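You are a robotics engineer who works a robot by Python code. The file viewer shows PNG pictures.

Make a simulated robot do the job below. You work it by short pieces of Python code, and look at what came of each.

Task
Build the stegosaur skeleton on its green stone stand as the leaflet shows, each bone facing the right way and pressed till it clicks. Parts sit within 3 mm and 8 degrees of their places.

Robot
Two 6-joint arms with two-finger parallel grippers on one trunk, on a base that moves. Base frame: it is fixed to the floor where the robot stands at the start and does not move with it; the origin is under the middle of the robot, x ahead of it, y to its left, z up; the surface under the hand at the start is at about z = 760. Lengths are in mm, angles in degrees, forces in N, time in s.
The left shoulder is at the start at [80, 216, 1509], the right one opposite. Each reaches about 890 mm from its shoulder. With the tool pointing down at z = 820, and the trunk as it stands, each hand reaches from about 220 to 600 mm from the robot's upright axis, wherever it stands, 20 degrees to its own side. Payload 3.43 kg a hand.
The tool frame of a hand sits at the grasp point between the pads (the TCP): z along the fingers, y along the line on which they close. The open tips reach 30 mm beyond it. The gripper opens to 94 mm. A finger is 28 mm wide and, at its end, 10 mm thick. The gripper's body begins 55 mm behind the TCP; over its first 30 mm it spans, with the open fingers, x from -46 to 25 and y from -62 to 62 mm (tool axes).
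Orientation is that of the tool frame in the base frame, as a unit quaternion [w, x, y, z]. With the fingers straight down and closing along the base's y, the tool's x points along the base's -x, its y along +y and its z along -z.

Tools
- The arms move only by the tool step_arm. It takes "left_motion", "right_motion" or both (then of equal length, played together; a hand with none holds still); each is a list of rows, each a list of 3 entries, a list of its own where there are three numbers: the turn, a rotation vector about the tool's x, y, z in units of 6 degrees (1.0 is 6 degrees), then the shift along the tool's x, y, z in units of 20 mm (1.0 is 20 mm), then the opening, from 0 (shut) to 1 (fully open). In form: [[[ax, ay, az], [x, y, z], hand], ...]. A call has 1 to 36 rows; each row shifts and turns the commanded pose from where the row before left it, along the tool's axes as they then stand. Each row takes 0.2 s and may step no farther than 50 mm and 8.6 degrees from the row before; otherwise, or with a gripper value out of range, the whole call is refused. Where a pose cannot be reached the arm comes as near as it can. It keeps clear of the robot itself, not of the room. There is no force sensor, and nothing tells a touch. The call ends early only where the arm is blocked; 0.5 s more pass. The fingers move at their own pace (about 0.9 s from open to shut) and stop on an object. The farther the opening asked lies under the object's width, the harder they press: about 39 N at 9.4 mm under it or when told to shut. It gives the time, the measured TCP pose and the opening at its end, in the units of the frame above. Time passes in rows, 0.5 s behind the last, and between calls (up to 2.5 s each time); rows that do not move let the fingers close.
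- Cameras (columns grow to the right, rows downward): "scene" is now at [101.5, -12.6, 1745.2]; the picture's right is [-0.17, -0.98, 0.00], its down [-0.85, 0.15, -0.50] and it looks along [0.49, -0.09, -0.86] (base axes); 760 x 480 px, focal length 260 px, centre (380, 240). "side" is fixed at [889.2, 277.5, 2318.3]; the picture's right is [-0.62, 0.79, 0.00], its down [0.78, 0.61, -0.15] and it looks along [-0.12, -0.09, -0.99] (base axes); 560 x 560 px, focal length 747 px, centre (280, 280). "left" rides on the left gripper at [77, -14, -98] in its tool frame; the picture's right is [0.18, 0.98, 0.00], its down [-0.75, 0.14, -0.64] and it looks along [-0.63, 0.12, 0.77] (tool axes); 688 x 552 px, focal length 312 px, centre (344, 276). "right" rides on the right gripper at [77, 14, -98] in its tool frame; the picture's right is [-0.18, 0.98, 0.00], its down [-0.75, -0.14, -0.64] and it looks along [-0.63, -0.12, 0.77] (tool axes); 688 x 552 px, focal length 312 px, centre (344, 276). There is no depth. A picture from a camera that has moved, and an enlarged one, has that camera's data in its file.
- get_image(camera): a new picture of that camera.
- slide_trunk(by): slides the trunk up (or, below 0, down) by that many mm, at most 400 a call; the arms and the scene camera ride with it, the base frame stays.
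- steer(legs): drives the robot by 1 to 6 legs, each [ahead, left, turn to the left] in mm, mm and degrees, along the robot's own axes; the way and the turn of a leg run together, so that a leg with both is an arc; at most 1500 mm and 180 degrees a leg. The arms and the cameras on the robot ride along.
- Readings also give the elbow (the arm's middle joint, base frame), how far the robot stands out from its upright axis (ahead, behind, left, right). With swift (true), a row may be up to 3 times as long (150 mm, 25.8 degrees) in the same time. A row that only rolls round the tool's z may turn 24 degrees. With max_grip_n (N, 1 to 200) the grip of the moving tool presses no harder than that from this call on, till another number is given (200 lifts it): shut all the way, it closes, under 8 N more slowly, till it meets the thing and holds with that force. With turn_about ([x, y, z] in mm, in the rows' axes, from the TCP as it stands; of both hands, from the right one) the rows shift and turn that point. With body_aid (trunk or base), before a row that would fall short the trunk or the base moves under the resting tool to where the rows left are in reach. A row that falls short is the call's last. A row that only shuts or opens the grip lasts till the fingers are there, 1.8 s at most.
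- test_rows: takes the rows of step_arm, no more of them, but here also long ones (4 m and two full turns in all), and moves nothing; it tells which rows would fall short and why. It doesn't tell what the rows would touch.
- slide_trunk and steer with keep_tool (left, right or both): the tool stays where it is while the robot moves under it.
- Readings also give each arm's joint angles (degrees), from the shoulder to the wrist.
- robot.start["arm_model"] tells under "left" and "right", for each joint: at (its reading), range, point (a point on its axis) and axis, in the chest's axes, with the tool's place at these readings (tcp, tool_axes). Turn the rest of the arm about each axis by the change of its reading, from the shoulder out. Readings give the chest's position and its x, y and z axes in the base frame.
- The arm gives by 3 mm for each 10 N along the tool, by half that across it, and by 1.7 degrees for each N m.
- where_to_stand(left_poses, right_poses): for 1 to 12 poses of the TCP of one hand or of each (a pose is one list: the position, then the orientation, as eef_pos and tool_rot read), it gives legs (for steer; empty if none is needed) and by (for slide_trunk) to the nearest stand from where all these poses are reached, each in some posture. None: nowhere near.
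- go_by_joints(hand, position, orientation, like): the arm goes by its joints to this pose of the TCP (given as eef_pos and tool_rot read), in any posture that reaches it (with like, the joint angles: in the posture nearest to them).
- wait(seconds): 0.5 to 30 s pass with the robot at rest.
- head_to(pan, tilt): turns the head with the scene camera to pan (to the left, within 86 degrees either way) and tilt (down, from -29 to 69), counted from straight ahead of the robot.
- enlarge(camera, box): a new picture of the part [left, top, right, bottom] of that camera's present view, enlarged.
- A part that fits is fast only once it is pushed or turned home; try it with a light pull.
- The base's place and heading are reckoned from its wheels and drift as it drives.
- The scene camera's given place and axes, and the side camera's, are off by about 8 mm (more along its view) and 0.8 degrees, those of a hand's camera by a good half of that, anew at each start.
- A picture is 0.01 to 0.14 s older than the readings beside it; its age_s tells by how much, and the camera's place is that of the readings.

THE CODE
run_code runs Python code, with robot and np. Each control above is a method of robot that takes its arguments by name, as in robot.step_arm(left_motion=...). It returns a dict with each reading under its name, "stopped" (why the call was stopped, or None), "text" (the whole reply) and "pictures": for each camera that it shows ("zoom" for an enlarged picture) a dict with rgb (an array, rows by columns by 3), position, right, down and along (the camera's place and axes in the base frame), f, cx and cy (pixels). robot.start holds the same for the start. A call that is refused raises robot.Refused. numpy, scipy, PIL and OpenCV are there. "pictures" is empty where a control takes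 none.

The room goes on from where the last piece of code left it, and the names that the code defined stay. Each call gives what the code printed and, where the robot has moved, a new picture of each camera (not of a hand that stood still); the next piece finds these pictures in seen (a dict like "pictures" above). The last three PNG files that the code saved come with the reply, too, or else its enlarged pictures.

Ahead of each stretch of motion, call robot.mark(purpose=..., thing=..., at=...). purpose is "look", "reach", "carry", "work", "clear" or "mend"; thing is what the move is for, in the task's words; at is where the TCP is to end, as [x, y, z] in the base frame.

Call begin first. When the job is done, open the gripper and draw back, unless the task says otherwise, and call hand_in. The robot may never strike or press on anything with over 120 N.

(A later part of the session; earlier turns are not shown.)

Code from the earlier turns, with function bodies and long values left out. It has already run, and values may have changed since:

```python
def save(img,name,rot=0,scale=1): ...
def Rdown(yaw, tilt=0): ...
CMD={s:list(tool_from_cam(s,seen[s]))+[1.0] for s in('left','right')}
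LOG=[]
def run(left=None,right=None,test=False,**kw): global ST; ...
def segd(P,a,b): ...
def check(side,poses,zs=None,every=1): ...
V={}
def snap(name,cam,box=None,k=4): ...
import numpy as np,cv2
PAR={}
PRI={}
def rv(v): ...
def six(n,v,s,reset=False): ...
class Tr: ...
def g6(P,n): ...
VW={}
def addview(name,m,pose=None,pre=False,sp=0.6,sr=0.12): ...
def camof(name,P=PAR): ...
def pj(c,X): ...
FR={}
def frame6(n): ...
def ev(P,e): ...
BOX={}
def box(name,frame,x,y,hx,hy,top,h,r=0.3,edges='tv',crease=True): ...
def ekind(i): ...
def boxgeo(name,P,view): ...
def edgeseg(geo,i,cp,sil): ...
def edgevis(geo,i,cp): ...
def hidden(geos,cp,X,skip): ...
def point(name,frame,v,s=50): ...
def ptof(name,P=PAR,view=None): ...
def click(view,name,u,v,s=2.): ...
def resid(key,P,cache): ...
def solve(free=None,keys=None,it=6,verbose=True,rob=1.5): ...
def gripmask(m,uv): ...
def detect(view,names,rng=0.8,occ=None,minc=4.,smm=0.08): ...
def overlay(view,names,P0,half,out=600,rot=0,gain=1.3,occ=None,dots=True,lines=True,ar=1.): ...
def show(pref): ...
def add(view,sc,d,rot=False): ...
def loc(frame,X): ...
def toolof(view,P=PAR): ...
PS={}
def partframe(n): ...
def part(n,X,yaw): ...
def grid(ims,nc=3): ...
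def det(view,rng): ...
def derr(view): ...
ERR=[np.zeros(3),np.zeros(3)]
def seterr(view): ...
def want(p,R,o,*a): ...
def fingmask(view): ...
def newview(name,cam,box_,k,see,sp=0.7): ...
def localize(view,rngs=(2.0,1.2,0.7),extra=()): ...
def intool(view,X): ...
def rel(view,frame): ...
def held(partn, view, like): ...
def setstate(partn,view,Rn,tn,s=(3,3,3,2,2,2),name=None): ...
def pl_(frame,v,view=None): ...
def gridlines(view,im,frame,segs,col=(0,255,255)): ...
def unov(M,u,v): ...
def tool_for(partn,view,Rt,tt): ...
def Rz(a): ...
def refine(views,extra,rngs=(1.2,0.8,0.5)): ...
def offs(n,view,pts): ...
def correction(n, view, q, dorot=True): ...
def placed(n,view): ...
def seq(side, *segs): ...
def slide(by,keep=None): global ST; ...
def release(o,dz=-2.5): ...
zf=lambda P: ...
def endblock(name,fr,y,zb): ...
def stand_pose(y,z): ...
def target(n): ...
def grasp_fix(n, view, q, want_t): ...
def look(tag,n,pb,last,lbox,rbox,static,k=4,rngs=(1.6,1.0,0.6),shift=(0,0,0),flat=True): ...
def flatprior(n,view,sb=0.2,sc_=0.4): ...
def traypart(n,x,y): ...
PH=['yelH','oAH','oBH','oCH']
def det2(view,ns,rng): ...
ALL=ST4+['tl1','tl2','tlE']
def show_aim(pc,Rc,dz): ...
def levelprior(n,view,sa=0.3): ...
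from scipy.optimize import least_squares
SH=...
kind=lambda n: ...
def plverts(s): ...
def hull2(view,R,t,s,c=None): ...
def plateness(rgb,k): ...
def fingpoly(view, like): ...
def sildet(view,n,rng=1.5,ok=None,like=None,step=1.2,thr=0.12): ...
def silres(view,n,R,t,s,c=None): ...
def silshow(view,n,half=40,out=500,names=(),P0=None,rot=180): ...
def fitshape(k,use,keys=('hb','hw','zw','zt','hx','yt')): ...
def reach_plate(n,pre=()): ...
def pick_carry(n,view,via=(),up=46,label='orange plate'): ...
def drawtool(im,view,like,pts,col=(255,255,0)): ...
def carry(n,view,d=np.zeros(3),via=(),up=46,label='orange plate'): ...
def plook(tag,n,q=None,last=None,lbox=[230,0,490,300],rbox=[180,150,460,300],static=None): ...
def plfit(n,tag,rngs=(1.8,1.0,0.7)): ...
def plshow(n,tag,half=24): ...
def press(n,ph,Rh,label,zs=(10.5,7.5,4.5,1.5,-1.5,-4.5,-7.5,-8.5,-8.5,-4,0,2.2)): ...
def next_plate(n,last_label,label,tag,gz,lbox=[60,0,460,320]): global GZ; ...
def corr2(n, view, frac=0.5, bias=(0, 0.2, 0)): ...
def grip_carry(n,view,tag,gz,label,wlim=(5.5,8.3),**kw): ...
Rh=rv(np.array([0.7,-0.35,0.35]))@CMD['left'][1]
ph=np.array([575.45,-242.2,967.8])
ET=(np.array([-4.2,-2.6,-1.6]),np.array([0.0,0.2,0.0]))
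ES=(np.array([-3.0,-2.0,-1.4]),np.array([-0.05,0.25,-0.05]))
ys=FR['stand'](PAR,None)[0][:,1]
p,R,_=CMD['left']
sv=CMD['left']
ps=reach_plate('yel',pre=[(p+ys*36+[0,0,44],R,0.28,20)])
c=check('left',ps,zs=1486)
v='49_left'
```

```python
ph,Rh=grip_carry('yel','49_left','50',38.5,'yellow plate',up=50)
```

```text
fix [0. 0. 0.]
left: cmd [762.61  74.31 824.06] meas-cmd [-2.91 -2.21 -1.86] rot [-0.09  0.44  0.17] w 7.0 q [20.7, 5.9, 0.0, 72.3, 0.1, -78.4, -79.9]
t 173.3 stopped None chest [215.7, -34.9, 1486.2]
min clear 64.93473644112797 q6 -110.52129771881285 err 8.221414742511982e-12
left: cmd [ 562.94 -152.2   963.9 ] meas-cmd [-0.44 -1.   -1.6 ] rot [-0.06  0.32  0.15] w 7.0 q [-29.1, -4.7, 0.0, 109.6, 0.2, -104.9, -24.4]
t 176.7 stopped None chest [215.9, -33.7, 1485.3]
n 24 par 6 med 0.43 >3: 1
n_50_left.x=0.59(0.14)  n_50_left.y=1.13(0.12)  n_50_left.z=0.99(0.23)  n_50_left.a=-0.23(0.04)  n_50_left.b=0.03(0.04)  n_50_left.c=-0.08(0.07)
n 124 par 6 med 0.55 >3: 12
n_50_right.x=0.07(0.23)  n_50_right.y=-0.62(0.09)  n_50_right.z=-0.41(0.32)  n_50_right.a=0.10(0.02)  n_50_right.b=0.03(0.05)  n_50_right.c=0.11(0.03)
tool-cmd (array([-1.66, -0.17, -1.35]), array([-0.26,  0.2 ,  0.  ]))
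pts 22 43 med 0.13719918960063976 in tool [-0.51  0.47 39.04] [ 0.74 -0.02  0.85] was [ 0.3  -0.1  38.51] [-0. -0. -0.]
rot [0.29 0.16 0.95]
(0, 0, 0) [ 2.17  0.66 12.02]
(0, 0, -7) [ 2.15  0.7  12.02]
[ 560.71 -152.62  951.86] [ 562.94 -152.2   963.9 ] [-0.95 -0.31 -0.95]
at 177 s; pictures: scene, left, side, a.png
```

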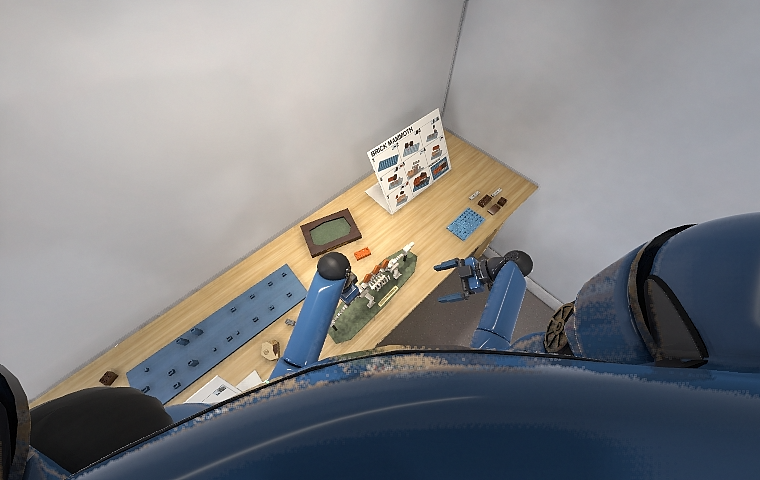

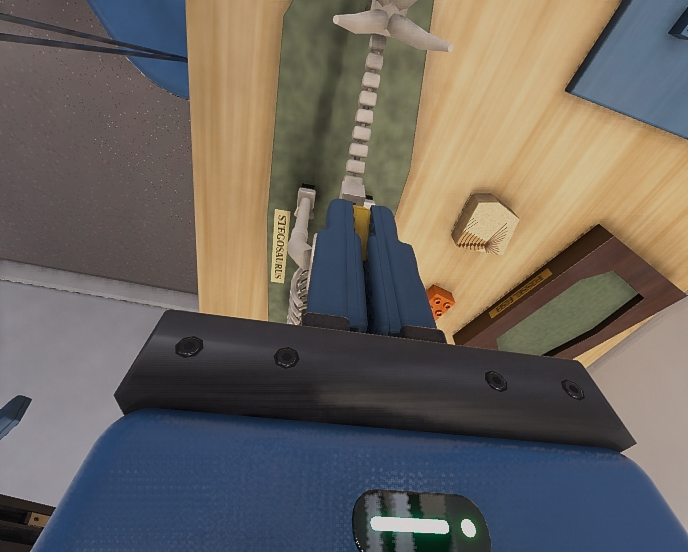

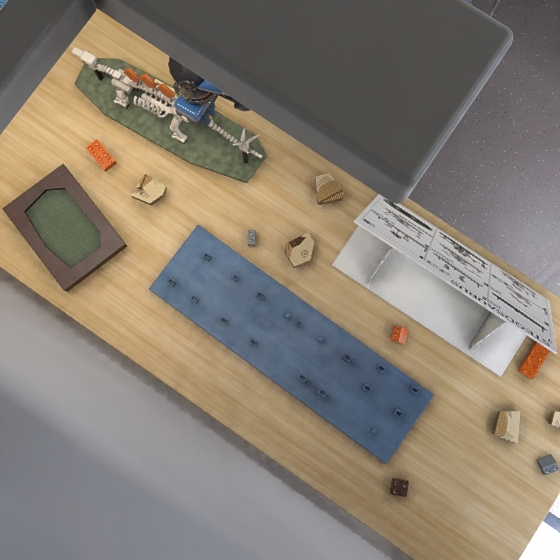

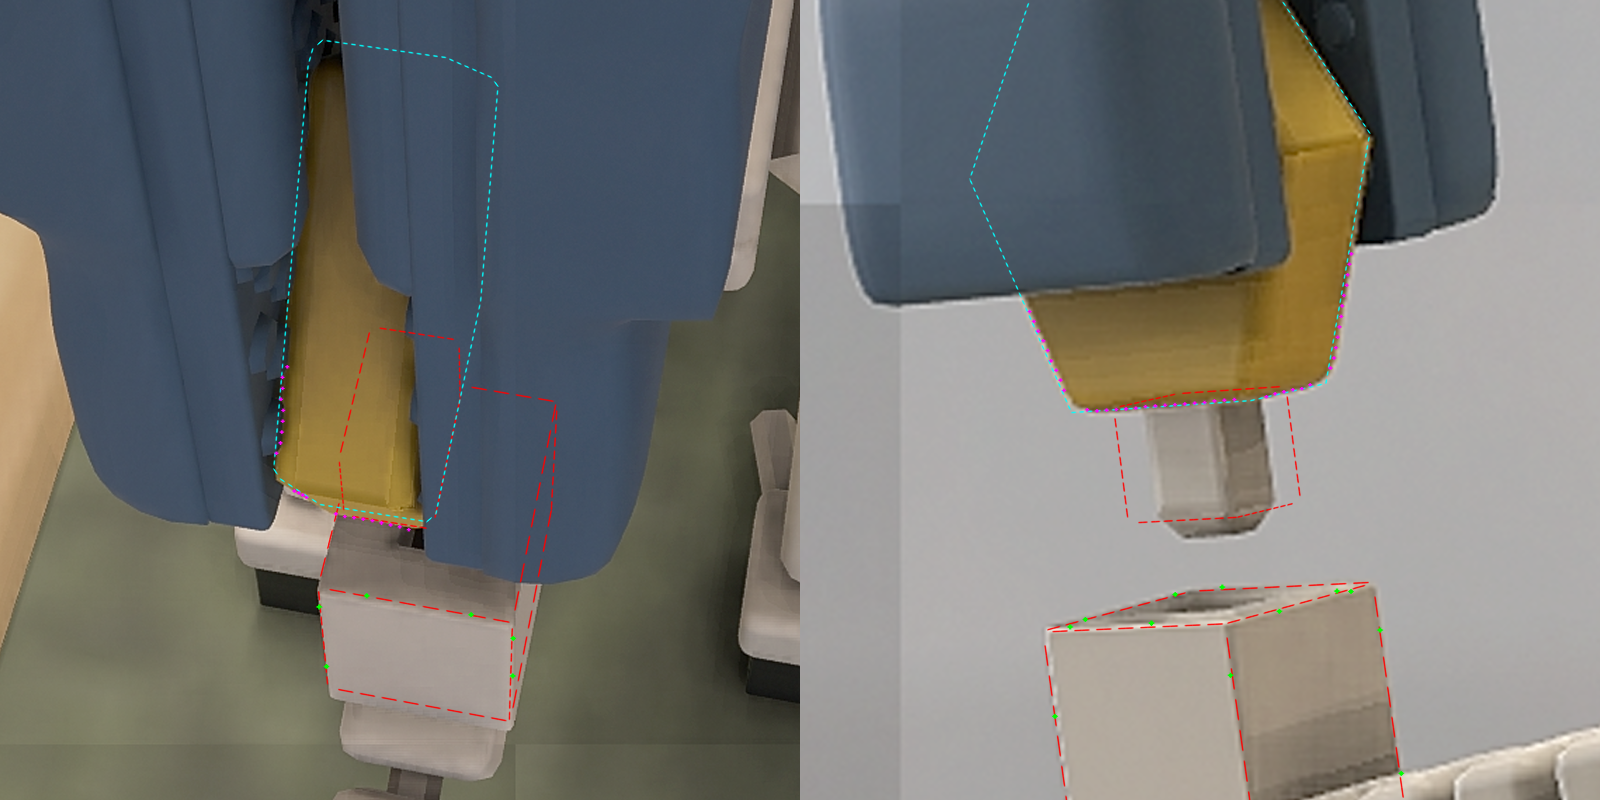

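```python
PAR['yp.hx']=1.7;PAR['yp.hy']=2.9;PRI['yp.hx']=(1.7,0.5);PRI['yp.hy']=(2.9,0.5)
BOX['yelP']=dict(BOX['yelP'],v=(0,0,'yp.hx','yp.hy',0.2,'pg.h'))
def plfitR(n,tag,rngs=(1.8,1.0,0.7),lean=0.0):
    l,rr=tag+'_left',tag+'_right';Rv,pv=toolof(l);R0=Rv@Rdown(90).T;s=SH[kind(n)]
    q0,a0=rel(l,n);x=np.array([q0[0],q0[2],lean])
    pose=lambda x:(R0@rv(np.array([x[2],0,-0.1])),pv+Rv@np.array([x[0],-0.08,x[1]]))
    for rng in rngs:
        setstate(n,l,*pose(x));PS[n][rr]=PS[n][l]
        nr=sildet(rr,n,rng,ok=lambda P:P[2]<s['zw']+1,like=l,step=0.5)
        def f(x):
            R,t=pose(x);sc=V[rr]['f']/np.linalg.norm(t-V[rr]['position']);return np.r_[silres(rr,n,R,t,s)/sc/0.25,(x[2]-lean)/0.5]
        x=least_squares(f,x,loss='soft_l1').x
    setstate(n,l,*pose(x));PS[n][rr]=PS[n][l];print('pts',nr,'in tool',x);offs(n,l,[(0,0,0),(0,0,-7)])
plfitR('yel','50');print('socket in tool',intool('50_left',ptof('tl1')));plshow('yel','50',18)
```

```text
pts 60 in tool [-1.49 38.97  0.04]
rot [-0.41  0.18  0.  ]
(0, 0, 0) [ 1.62 -0.32 12.1 ]
(0, 0, -7) [ 1.6  -0.37 12.1 ]
socket in tool [-1.08 -1.67 51.07]
at 177 s; pictures: a.png
```

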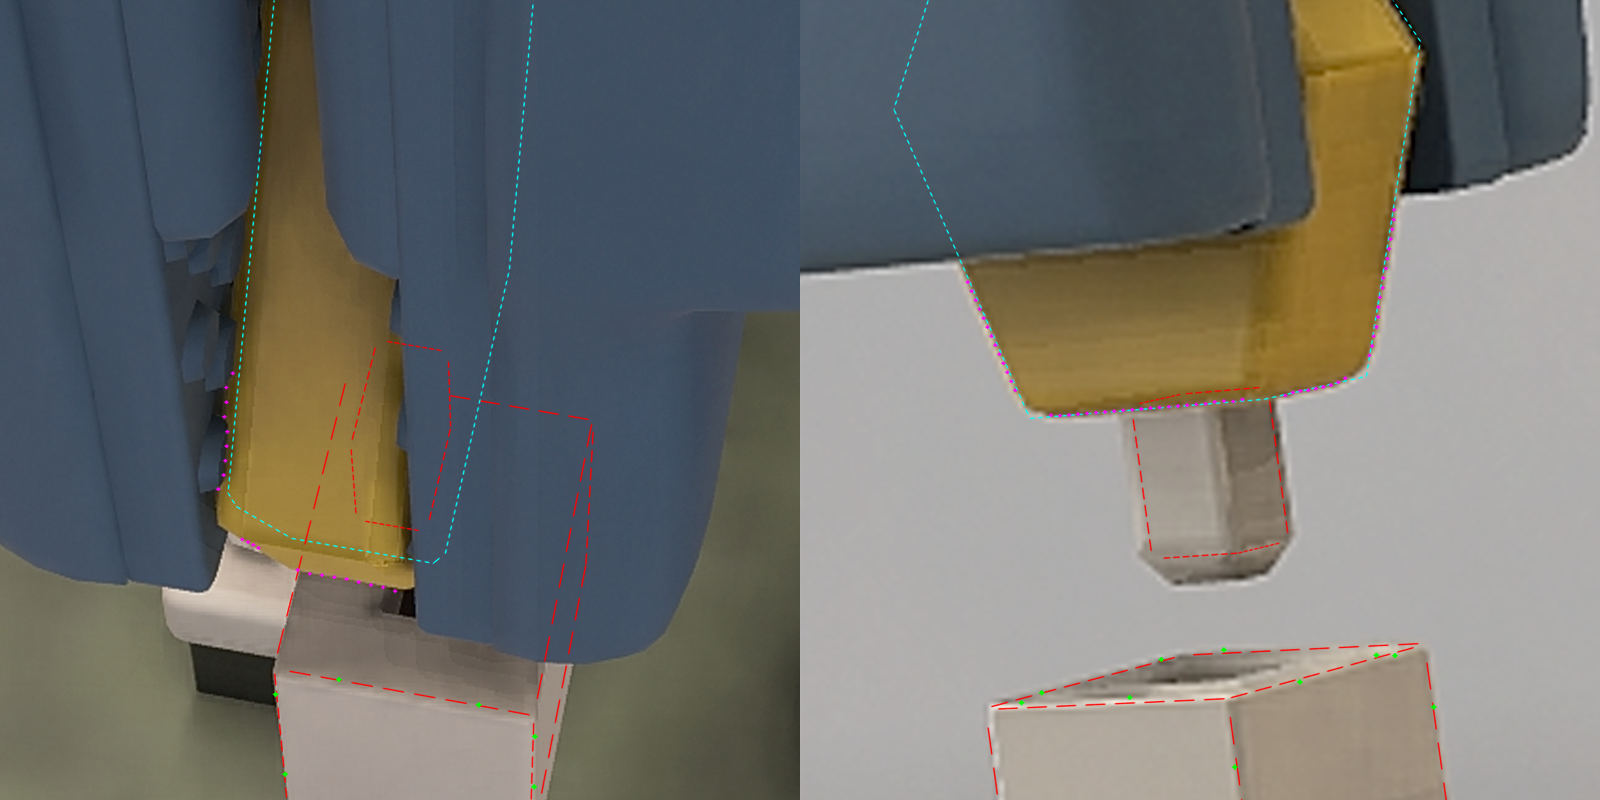

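```python
l='50_left';Rv,pv=toolof(l);R0=Rv@Rdown(90).T;s=SH['y'];n='yel'
def leftonly(n,l,z,x0=0.):
    Rv,pv=toolof(l);R0=Rv@Rdown(90).T;s=SH[kind(n)];sv=FR[n](PAR,l);x=np.array([x0,-0.08])
    pose=lambda x:(R0,pv+Rv@np.array([x[0],x[1],z]))
    for rng in(1.5,0.8):
        setstate(n,l,*pose(x));nl=sildet(l,n,rng,ok=lambda P:P[1]>5 and P[2]<s['zw']+5,step=0.5)
        def f(x):
            R,t=pose(x);sc=V[l]['f']/np.linalg.norm(t-V[l]['position']);return silres(l,n,R,t,s)/sc/0.2
        x=least_squares(f,x,loss='soft_l1').x
    setstate(n,l,*pose(x));im=silshow(l,n,18,700,P0=pl_(n,(0,0,5),l));setstate(n,l,*sv);print(l,nl,x);return im
im=leftonly('yel','50_left',38.5);im2=leftonly('yel','49_left',38.5)
save(grid([im,im2],2),'b.png')
save(overlay(l,ALL+['spB','hindFtN','hindFtF'],ptof('tl1')+[0,30,0],75,out=1300,rot=180),'a.png')
```

```text
50_left 29 [ 0.15 -0.06]
49_left 17 [ 0.25 -0.22]
at 177 s; pictures: b.png, a.png
```

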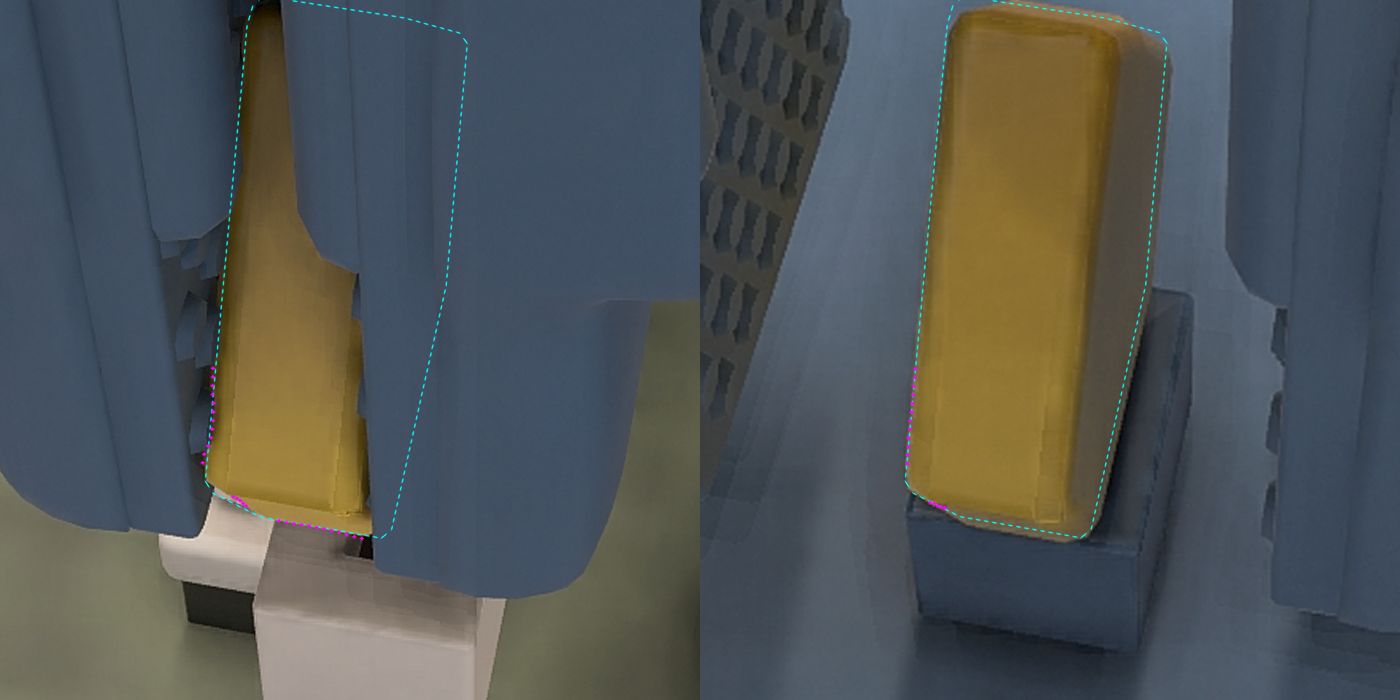

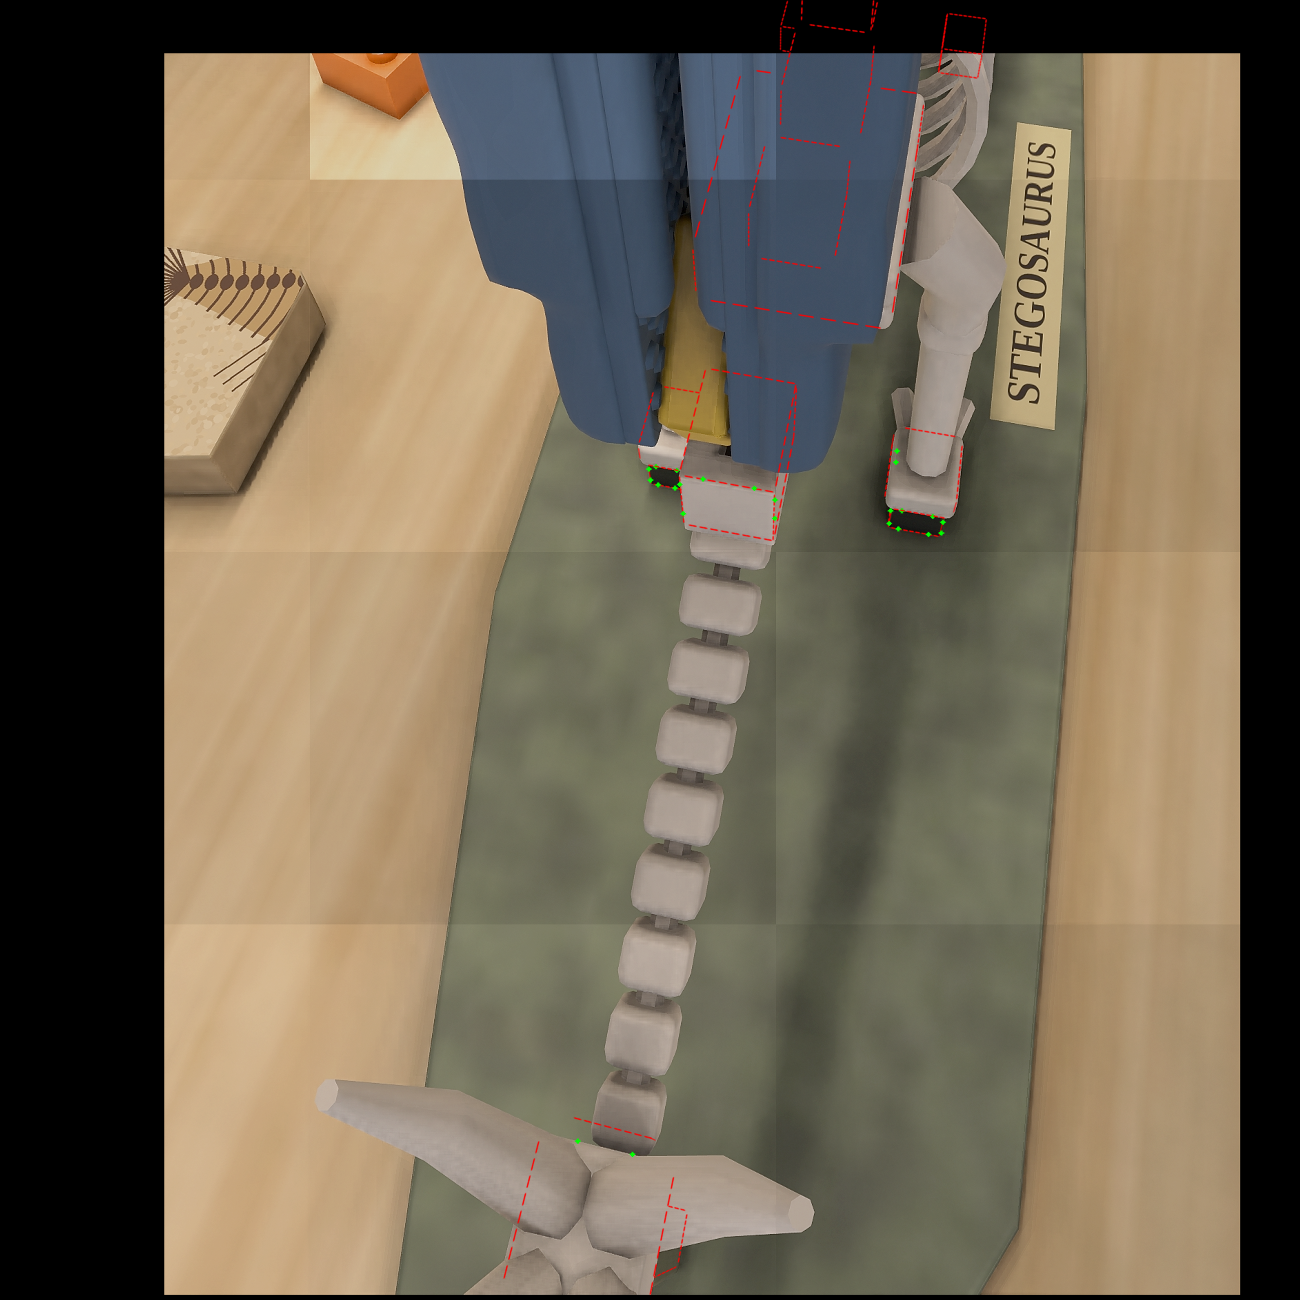

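```python
p,Rh,_=CMD['left'];p1=p+[-1.3,-0.75,-2.2]
robot.mark(purpose='carry',thing='yellow plate',at=p1.tolist());run([(p1,Rh,0.)])
ST2=[b for b in ALL if b not in('tl2',)]
plook('51','yel',last='50_left',static=ST2);plfitR('yel','51');print('socket in tool',intool('51_left',ptof('tl1')));plshow('yel','51',18)
```

```text
left: cmd [ 561.64 -152.95  961.7 ] meas-cmd [-0.24 -1.95 -1.4 ] rot [-0.04  0.16  0.15] w 7.0 q [-29.5, -4.8, 0.0, 109.4, 0.2, -104.5, -24.1]
t 177.4 stopped None chest [215.7, -33.9, 1485.3]
n 22 par 6 med 0.39 >3: 0
n_51_left.x=-0.27(0.15)  n_51_left.y=1.06(0.18)  n_51_left.z=0.76(0.20)  n_51_left.a=-0.22(0.04)  n_51_left.b=0.02(0.03)  n_51_left.c=-0.05(0.04)
n 110 par 6 med 0.52 >3: 10
n_51_right.x=-0.29(0.20)  n_51_right.y=-0.44(0.11)  n_51_right.z=-0.08(0.33)  n_51_right.a=0.06(0.02)  n_51_right.b=0.06(0.05)  n_51_right.c=0.06(0.03)
tool-cmd (array([-1.93, -1.03, -2.43]), array([-0.22,  0.2 , -0.01]))
pts 54 in tool [-0.62 37.68 -0.02]
rot [-0.44  0.17 -0.01]
(0, 0, 0) [-0.16 -0.78 10.11]
(0, 0, -7) [-0.18 -0.83 10.11]
socket in tool [ 0.23  0.11 47.78]
at 177 s; pictures: scene, side, a.png
```

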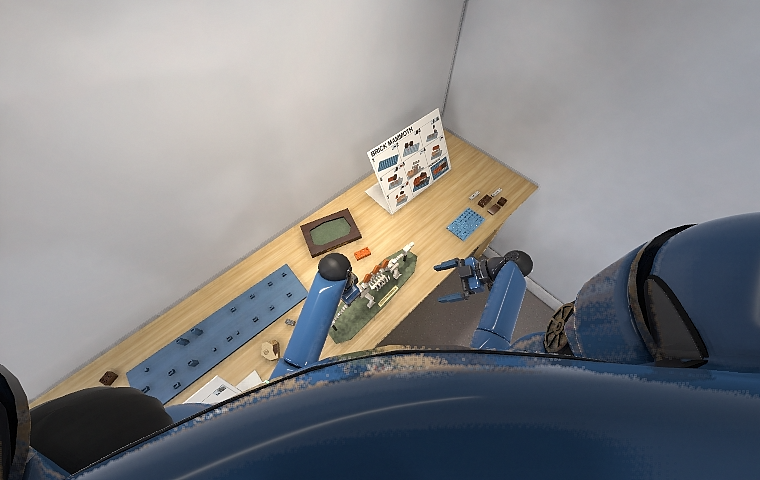

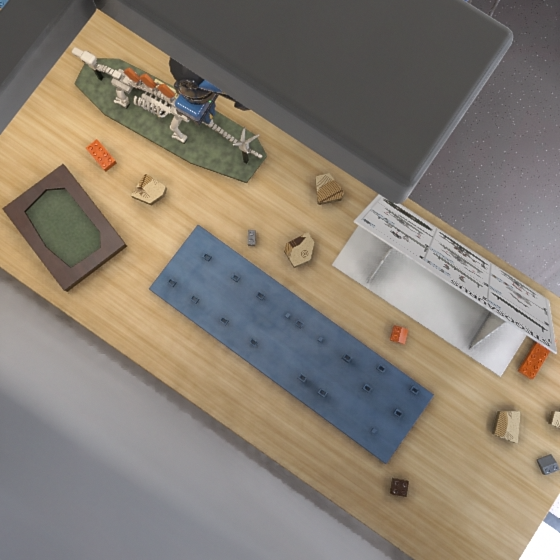

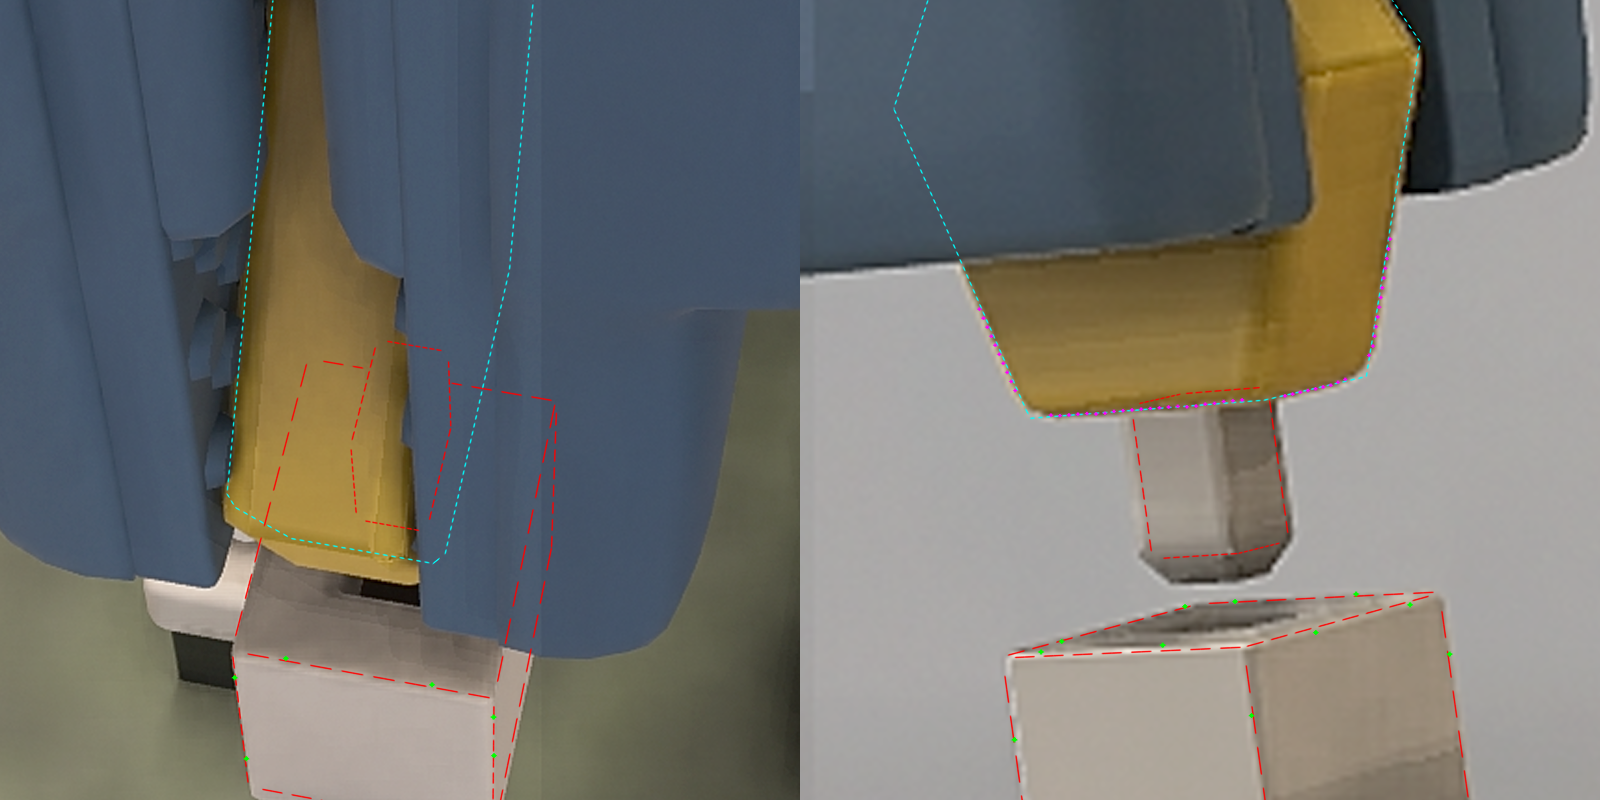

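```python
ph=np.array([561.7,-152.95,951.6])
press('yel',ph,Rh,'yellow plate',zs=(7.5,4.5,1.5,-1.5,-4.5,-7.5,-8.5,-8.5,-4,0,2.2))
plook('52','yel',last='51_left',static=ST2);plfitR('yel','52',(2.2,1.2,0.7));print('socket in tool',intool('52_left',ptof('tl1')));plshow('yel','52',18)
```

```text
left: cmd [ 561.7  -152.95  953.8 ] meas-cmd [-1.7  -1.65 -0.9 ] rot [0.13 0.01 0.15] w 7.0 q [-29.7, -4.9, 0.0, 108.2, 0.1, -103.3, -24.0]
t 180.0 stopped None chest [215.4, -33.7, 1485.2]
n 20 par 6 med 0.49 >3: 0
n_52_left.x=0.49(0.15)  n_52_left.y=1.40(0.19)  n_52_left.z=0.26(0.23)  n_52_left.a=-0.23(0.04)  n_52_left.b=0.09(0.05)  n_52_left.c=-0.10(0.06)
n 114 par 6 med 0.61 >3: 9
n_52_right.x=0.03(0.25)  n_52_right.y=-0.33(0.11)  n_52_right.z=-0.05(0.35)  n_52_right.a=0.07(0.03)  n_52_right.b=0.06(0.06)  n_52_right.c=0.06(0.04)
tool-cmd (array([-2.19, -1.25, -1.63]), array([-0.15,  0.18,  0.01]))
pts 53 in tool [-0.48 37.65 -0.04]
rot [-0.39  0.14  0.01]
(0, 0, 0) [-0.36 -0.79  3.04]
(0, 0, -7) [-0.38 -0.83  3.04]
socket in tool [ 0.32  0.29 40.68]
at 180 s; pictures: scene, left, side, a.png
```

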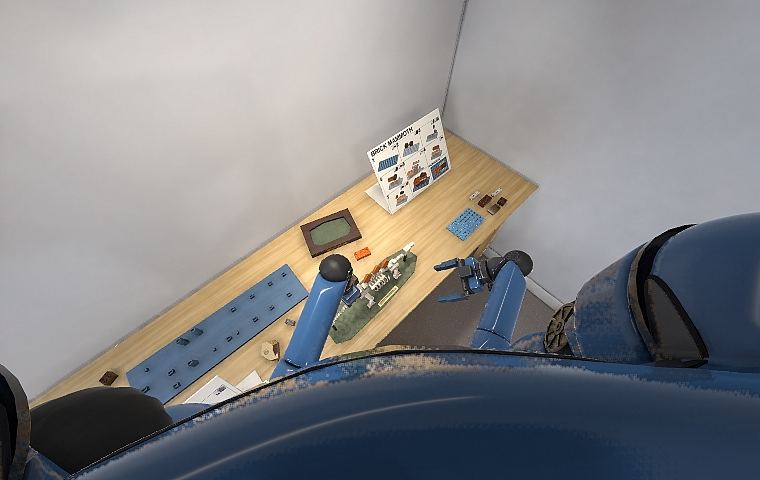

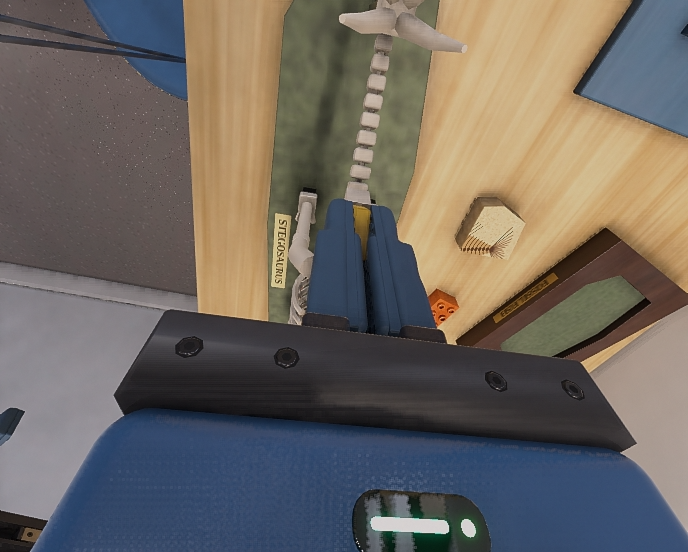

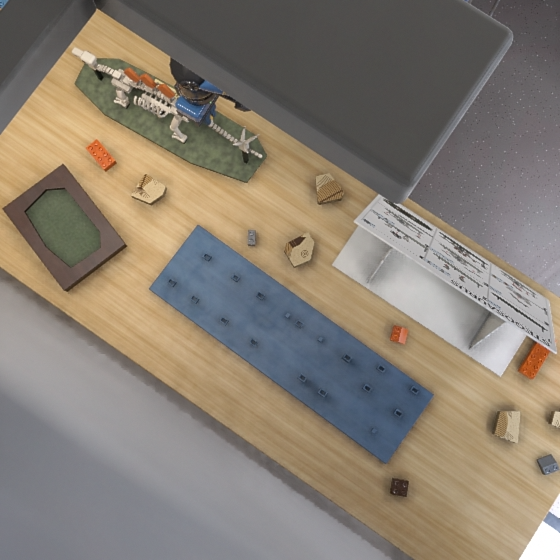

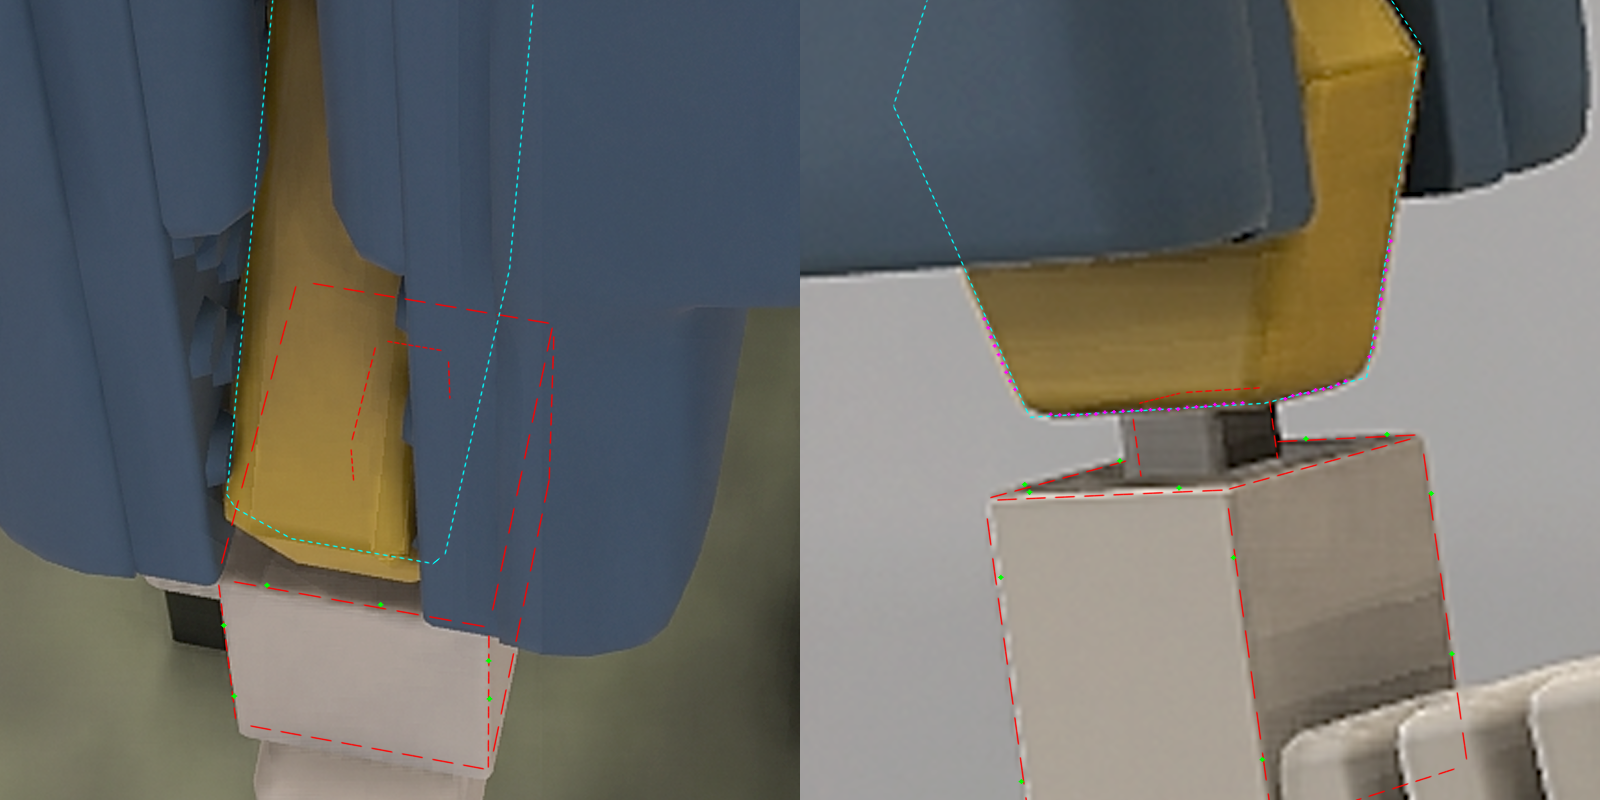

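```python
ph=np.array([561.8,-152.9,951.1])
press('yel',ph,Rh,'yellow plate',zs=(6.5,11.5,13,13,10,7,4,1,-2,-5,-8,-10.5,-11,-11,-11,-5,-0.5,2.2))
plook('53','yel',last='52_left',static=ST2);plfitR('yel','53',(2.5,1.2,0.7));print('socket in tool',intool('53_left',ptof('tl1')));plshow('yel','53',18)
```

```text
left: cmd [ 561.8 -152.9  953.3] meas-cmd [-0.7 -1.2 -3.1] rot [0.2  0.1  0.15] w 7.0 q [-29.7, -4.9, 0.0, 108.0, 0.0, -103.0, -24.0]
t 183.7 stopped None chest [216.0, -35.3, 1484.7]
n 14 par 6 med 0.44 >3: 1
n_53_left.x=-0.29(0.47)  n_53_left.y=-0.06(0.36)  n_53_left.z=0.04(0.63)  n_53_left.a=-0.12(0.04)  n_53_left.b=0.03(0.09)  n_53_left.c=-0.02(0.11)
n 112 par 6 med 0.54 >3: 8
n_53_right.x=-0.14(0.20)  n_53_right.y=-0.12(0.11)  n_53_right.z=-0.32(0.33)  n_53_right.a=0.08(0.02)  n_53_right.b=0.05(0.05)  n_53_right.c=-0.01(0.03)
tool-cmd (array([-3.97, -2.07, -2.69]), array([0.02, 0.26, 0.03]))
pts 51 in tool [-2.3  37.25 -0.12]
rot [-0.29  0.2   0.03]
(0, 0, 0) [-2.17 -3.01  1.88]
(0, 0, -7) [-2.19 -3.04  1.88]
socket in tool [ 0.71  2.1  39.12]
at 184 s; pictures: scene, side, a.png
```

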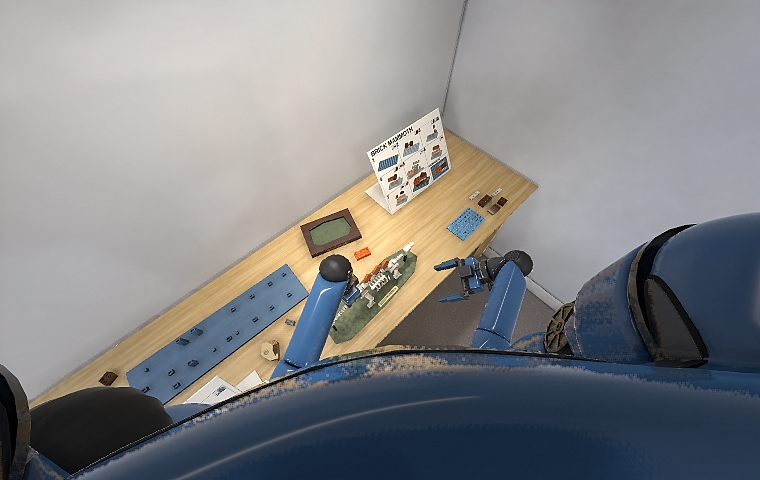

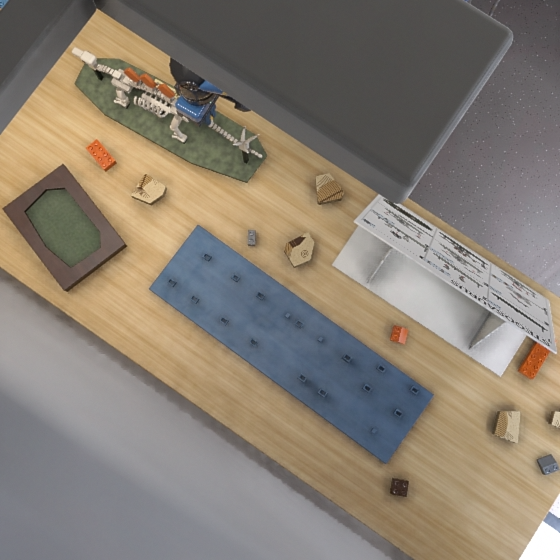

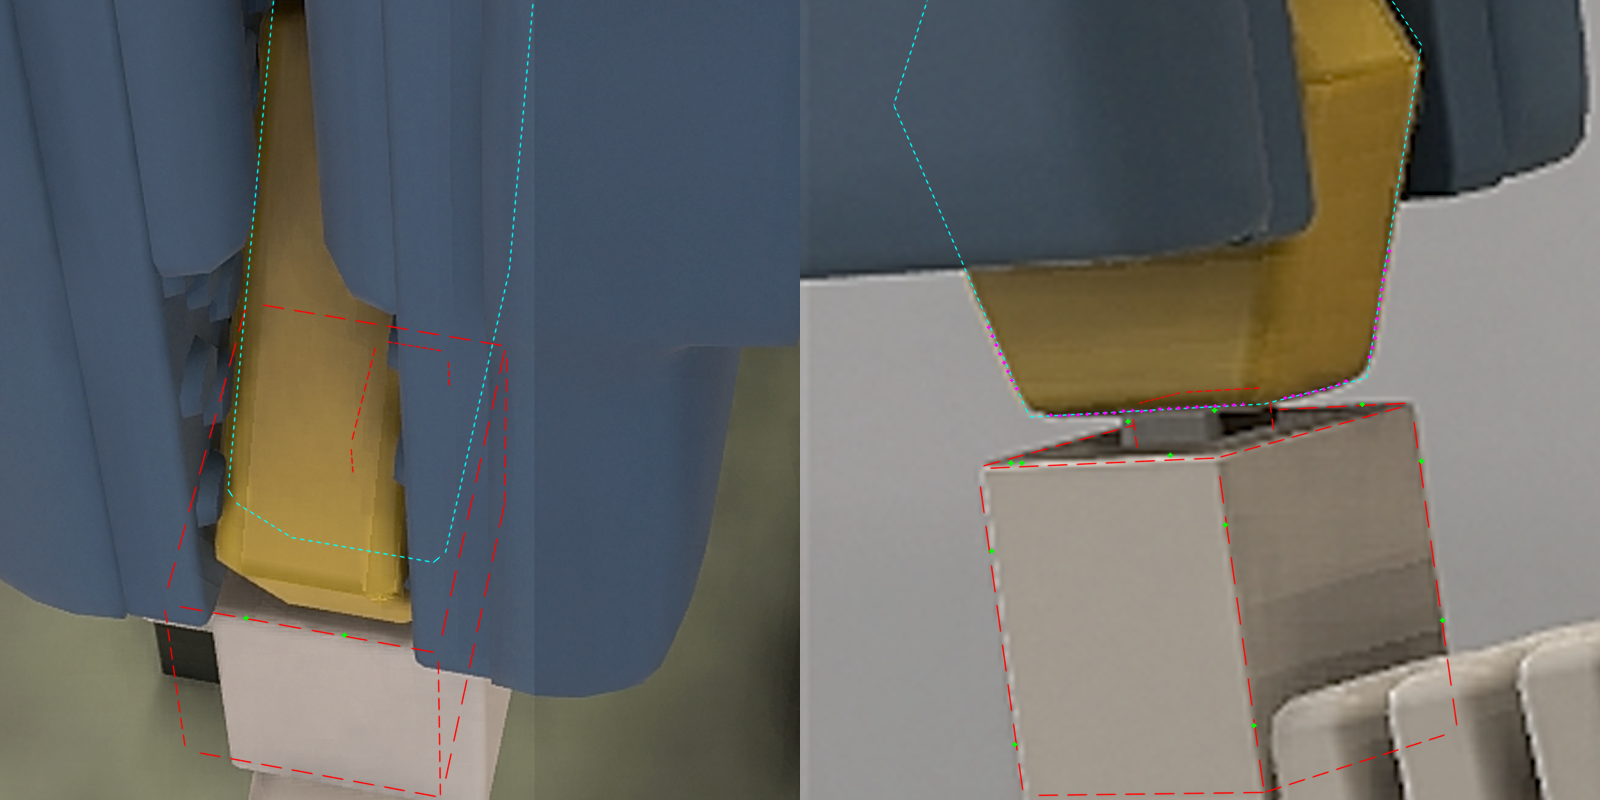

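```python
ims=[]
for v in V:
    if v in VW and v.endswith('_left'):
        m=V[v];X=ptof('tl1',PAR,v) if False else (FR['tail'](PAR,v)[1]);q=pj(camof(v),X[None])[0];H,W=m['rgb'].shape[:2]
        d=np.linalg.norm(X-m['position'])
        if 0<q[0]<W and 0<q[1]<H and (X-m['position'])@np.array(m['along'])>0 and d<300: print(v,int(d),round(m['f']/d,1))
import glob;print(sorted(glob.glob('*.png'))[-40:],sorted(glob.glob('*.pkl'))[:12])
print([(k,V[k]['rgb'].shape) for k in V if k not in VW])
for r_ in LOG[-60:]:
    if r_['left_gripper_width'] in(11.8,): print(r_['clock'],r_['left_eef_pos'])
```

```text
4_left 270 4.6
5_left 271 4.6
6_left 252 4.9
7_left 272 4.6
11_left 209 5.9
22_left 139 8.9
25_left 116 10.7
26_left 116 10.7
27_left 115 10.8
30_left 158 7.9
31_left 148 8.4
50_left 167 11.2
51_left 164 11.4
52_left 158 11.8
53_left 157 11.9
['a.png', 'b.png', 'c.png'] ['M0.pkl', 'v_10_left.pkl', 'v_10_right.pkl', 'v_11_left.pkl', 'v_11b_left.pkl', 'v_12_left.pkl', 'v_12_right.pkl', 'v_13_left.pkl', 'v_13_right.pkl', 'v_14_left.pkl', 'v_15_left.pkl', 'v_15_right.pkl']
[('7_right', (420, 390, 3)), ('37z', (960, 780, 3)), ('37r', (420, 540, 3)), ('37p', (1200, 1020, 3))]
62.2 [838.1, 250.0, 853.3]
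67.2 [580.4, -288.3, 938.4]
69.8 [580.8, -288.4, 925.3]
70.8 [580.7, -288.6, 925.2]
71.5 [580.8, -288.4, 925.3]
at 184 s; pictures: none, as the robot has not moved
```

```python
ims=[overlay(v,[],FR['tail'](PAR,v)[1],16,out=500,rot=180,gain=1.1) for v in('22_left','25_left','27_left','30_left','31_left')]
ims.append(overlay('50_right',[],pl_('yel',(0,0,-4),'50_right'),10,out=500,rot=180,gain=1.3))
ims+=[overlay(v,[],ptof(b),16,out=500,rot=180,gain=1.1) for v,b in(('39_left','bk2'),('42_left','bk1'))]
ims.append(overlay('42_right',[],pl_('oB',(0,0,-4),'42_right'),10,out=500,rot=180,gain=1.3))
save(grid(ims,3),'a.png')
snap('53l','right',[490,130,610,270],6);save(V['53l']['rgb'],'b.png',rot=180,scale=1.5)
print([(k,V[k]['rgb'].shape) for k in V if k[0] in '01' and k[1]=='_'])
```

```text
[('0_side_tray', (1530, 1800, 3)), ('0_side_stand', (870, 1260, 3)), ('0_scene', (570, 1200, 3)), ('0_right', (1100, 2272, 3)), ('0_left', (1280, 2000, 3)), ('1_scene', (690, 960, 3)), ('1_left', (560, 2592, 3)), ('1_right', (400, 1120, 3)), ('1_side', (750, 1050, 3))]
at 184 s; pictures: a.png, b.png
```

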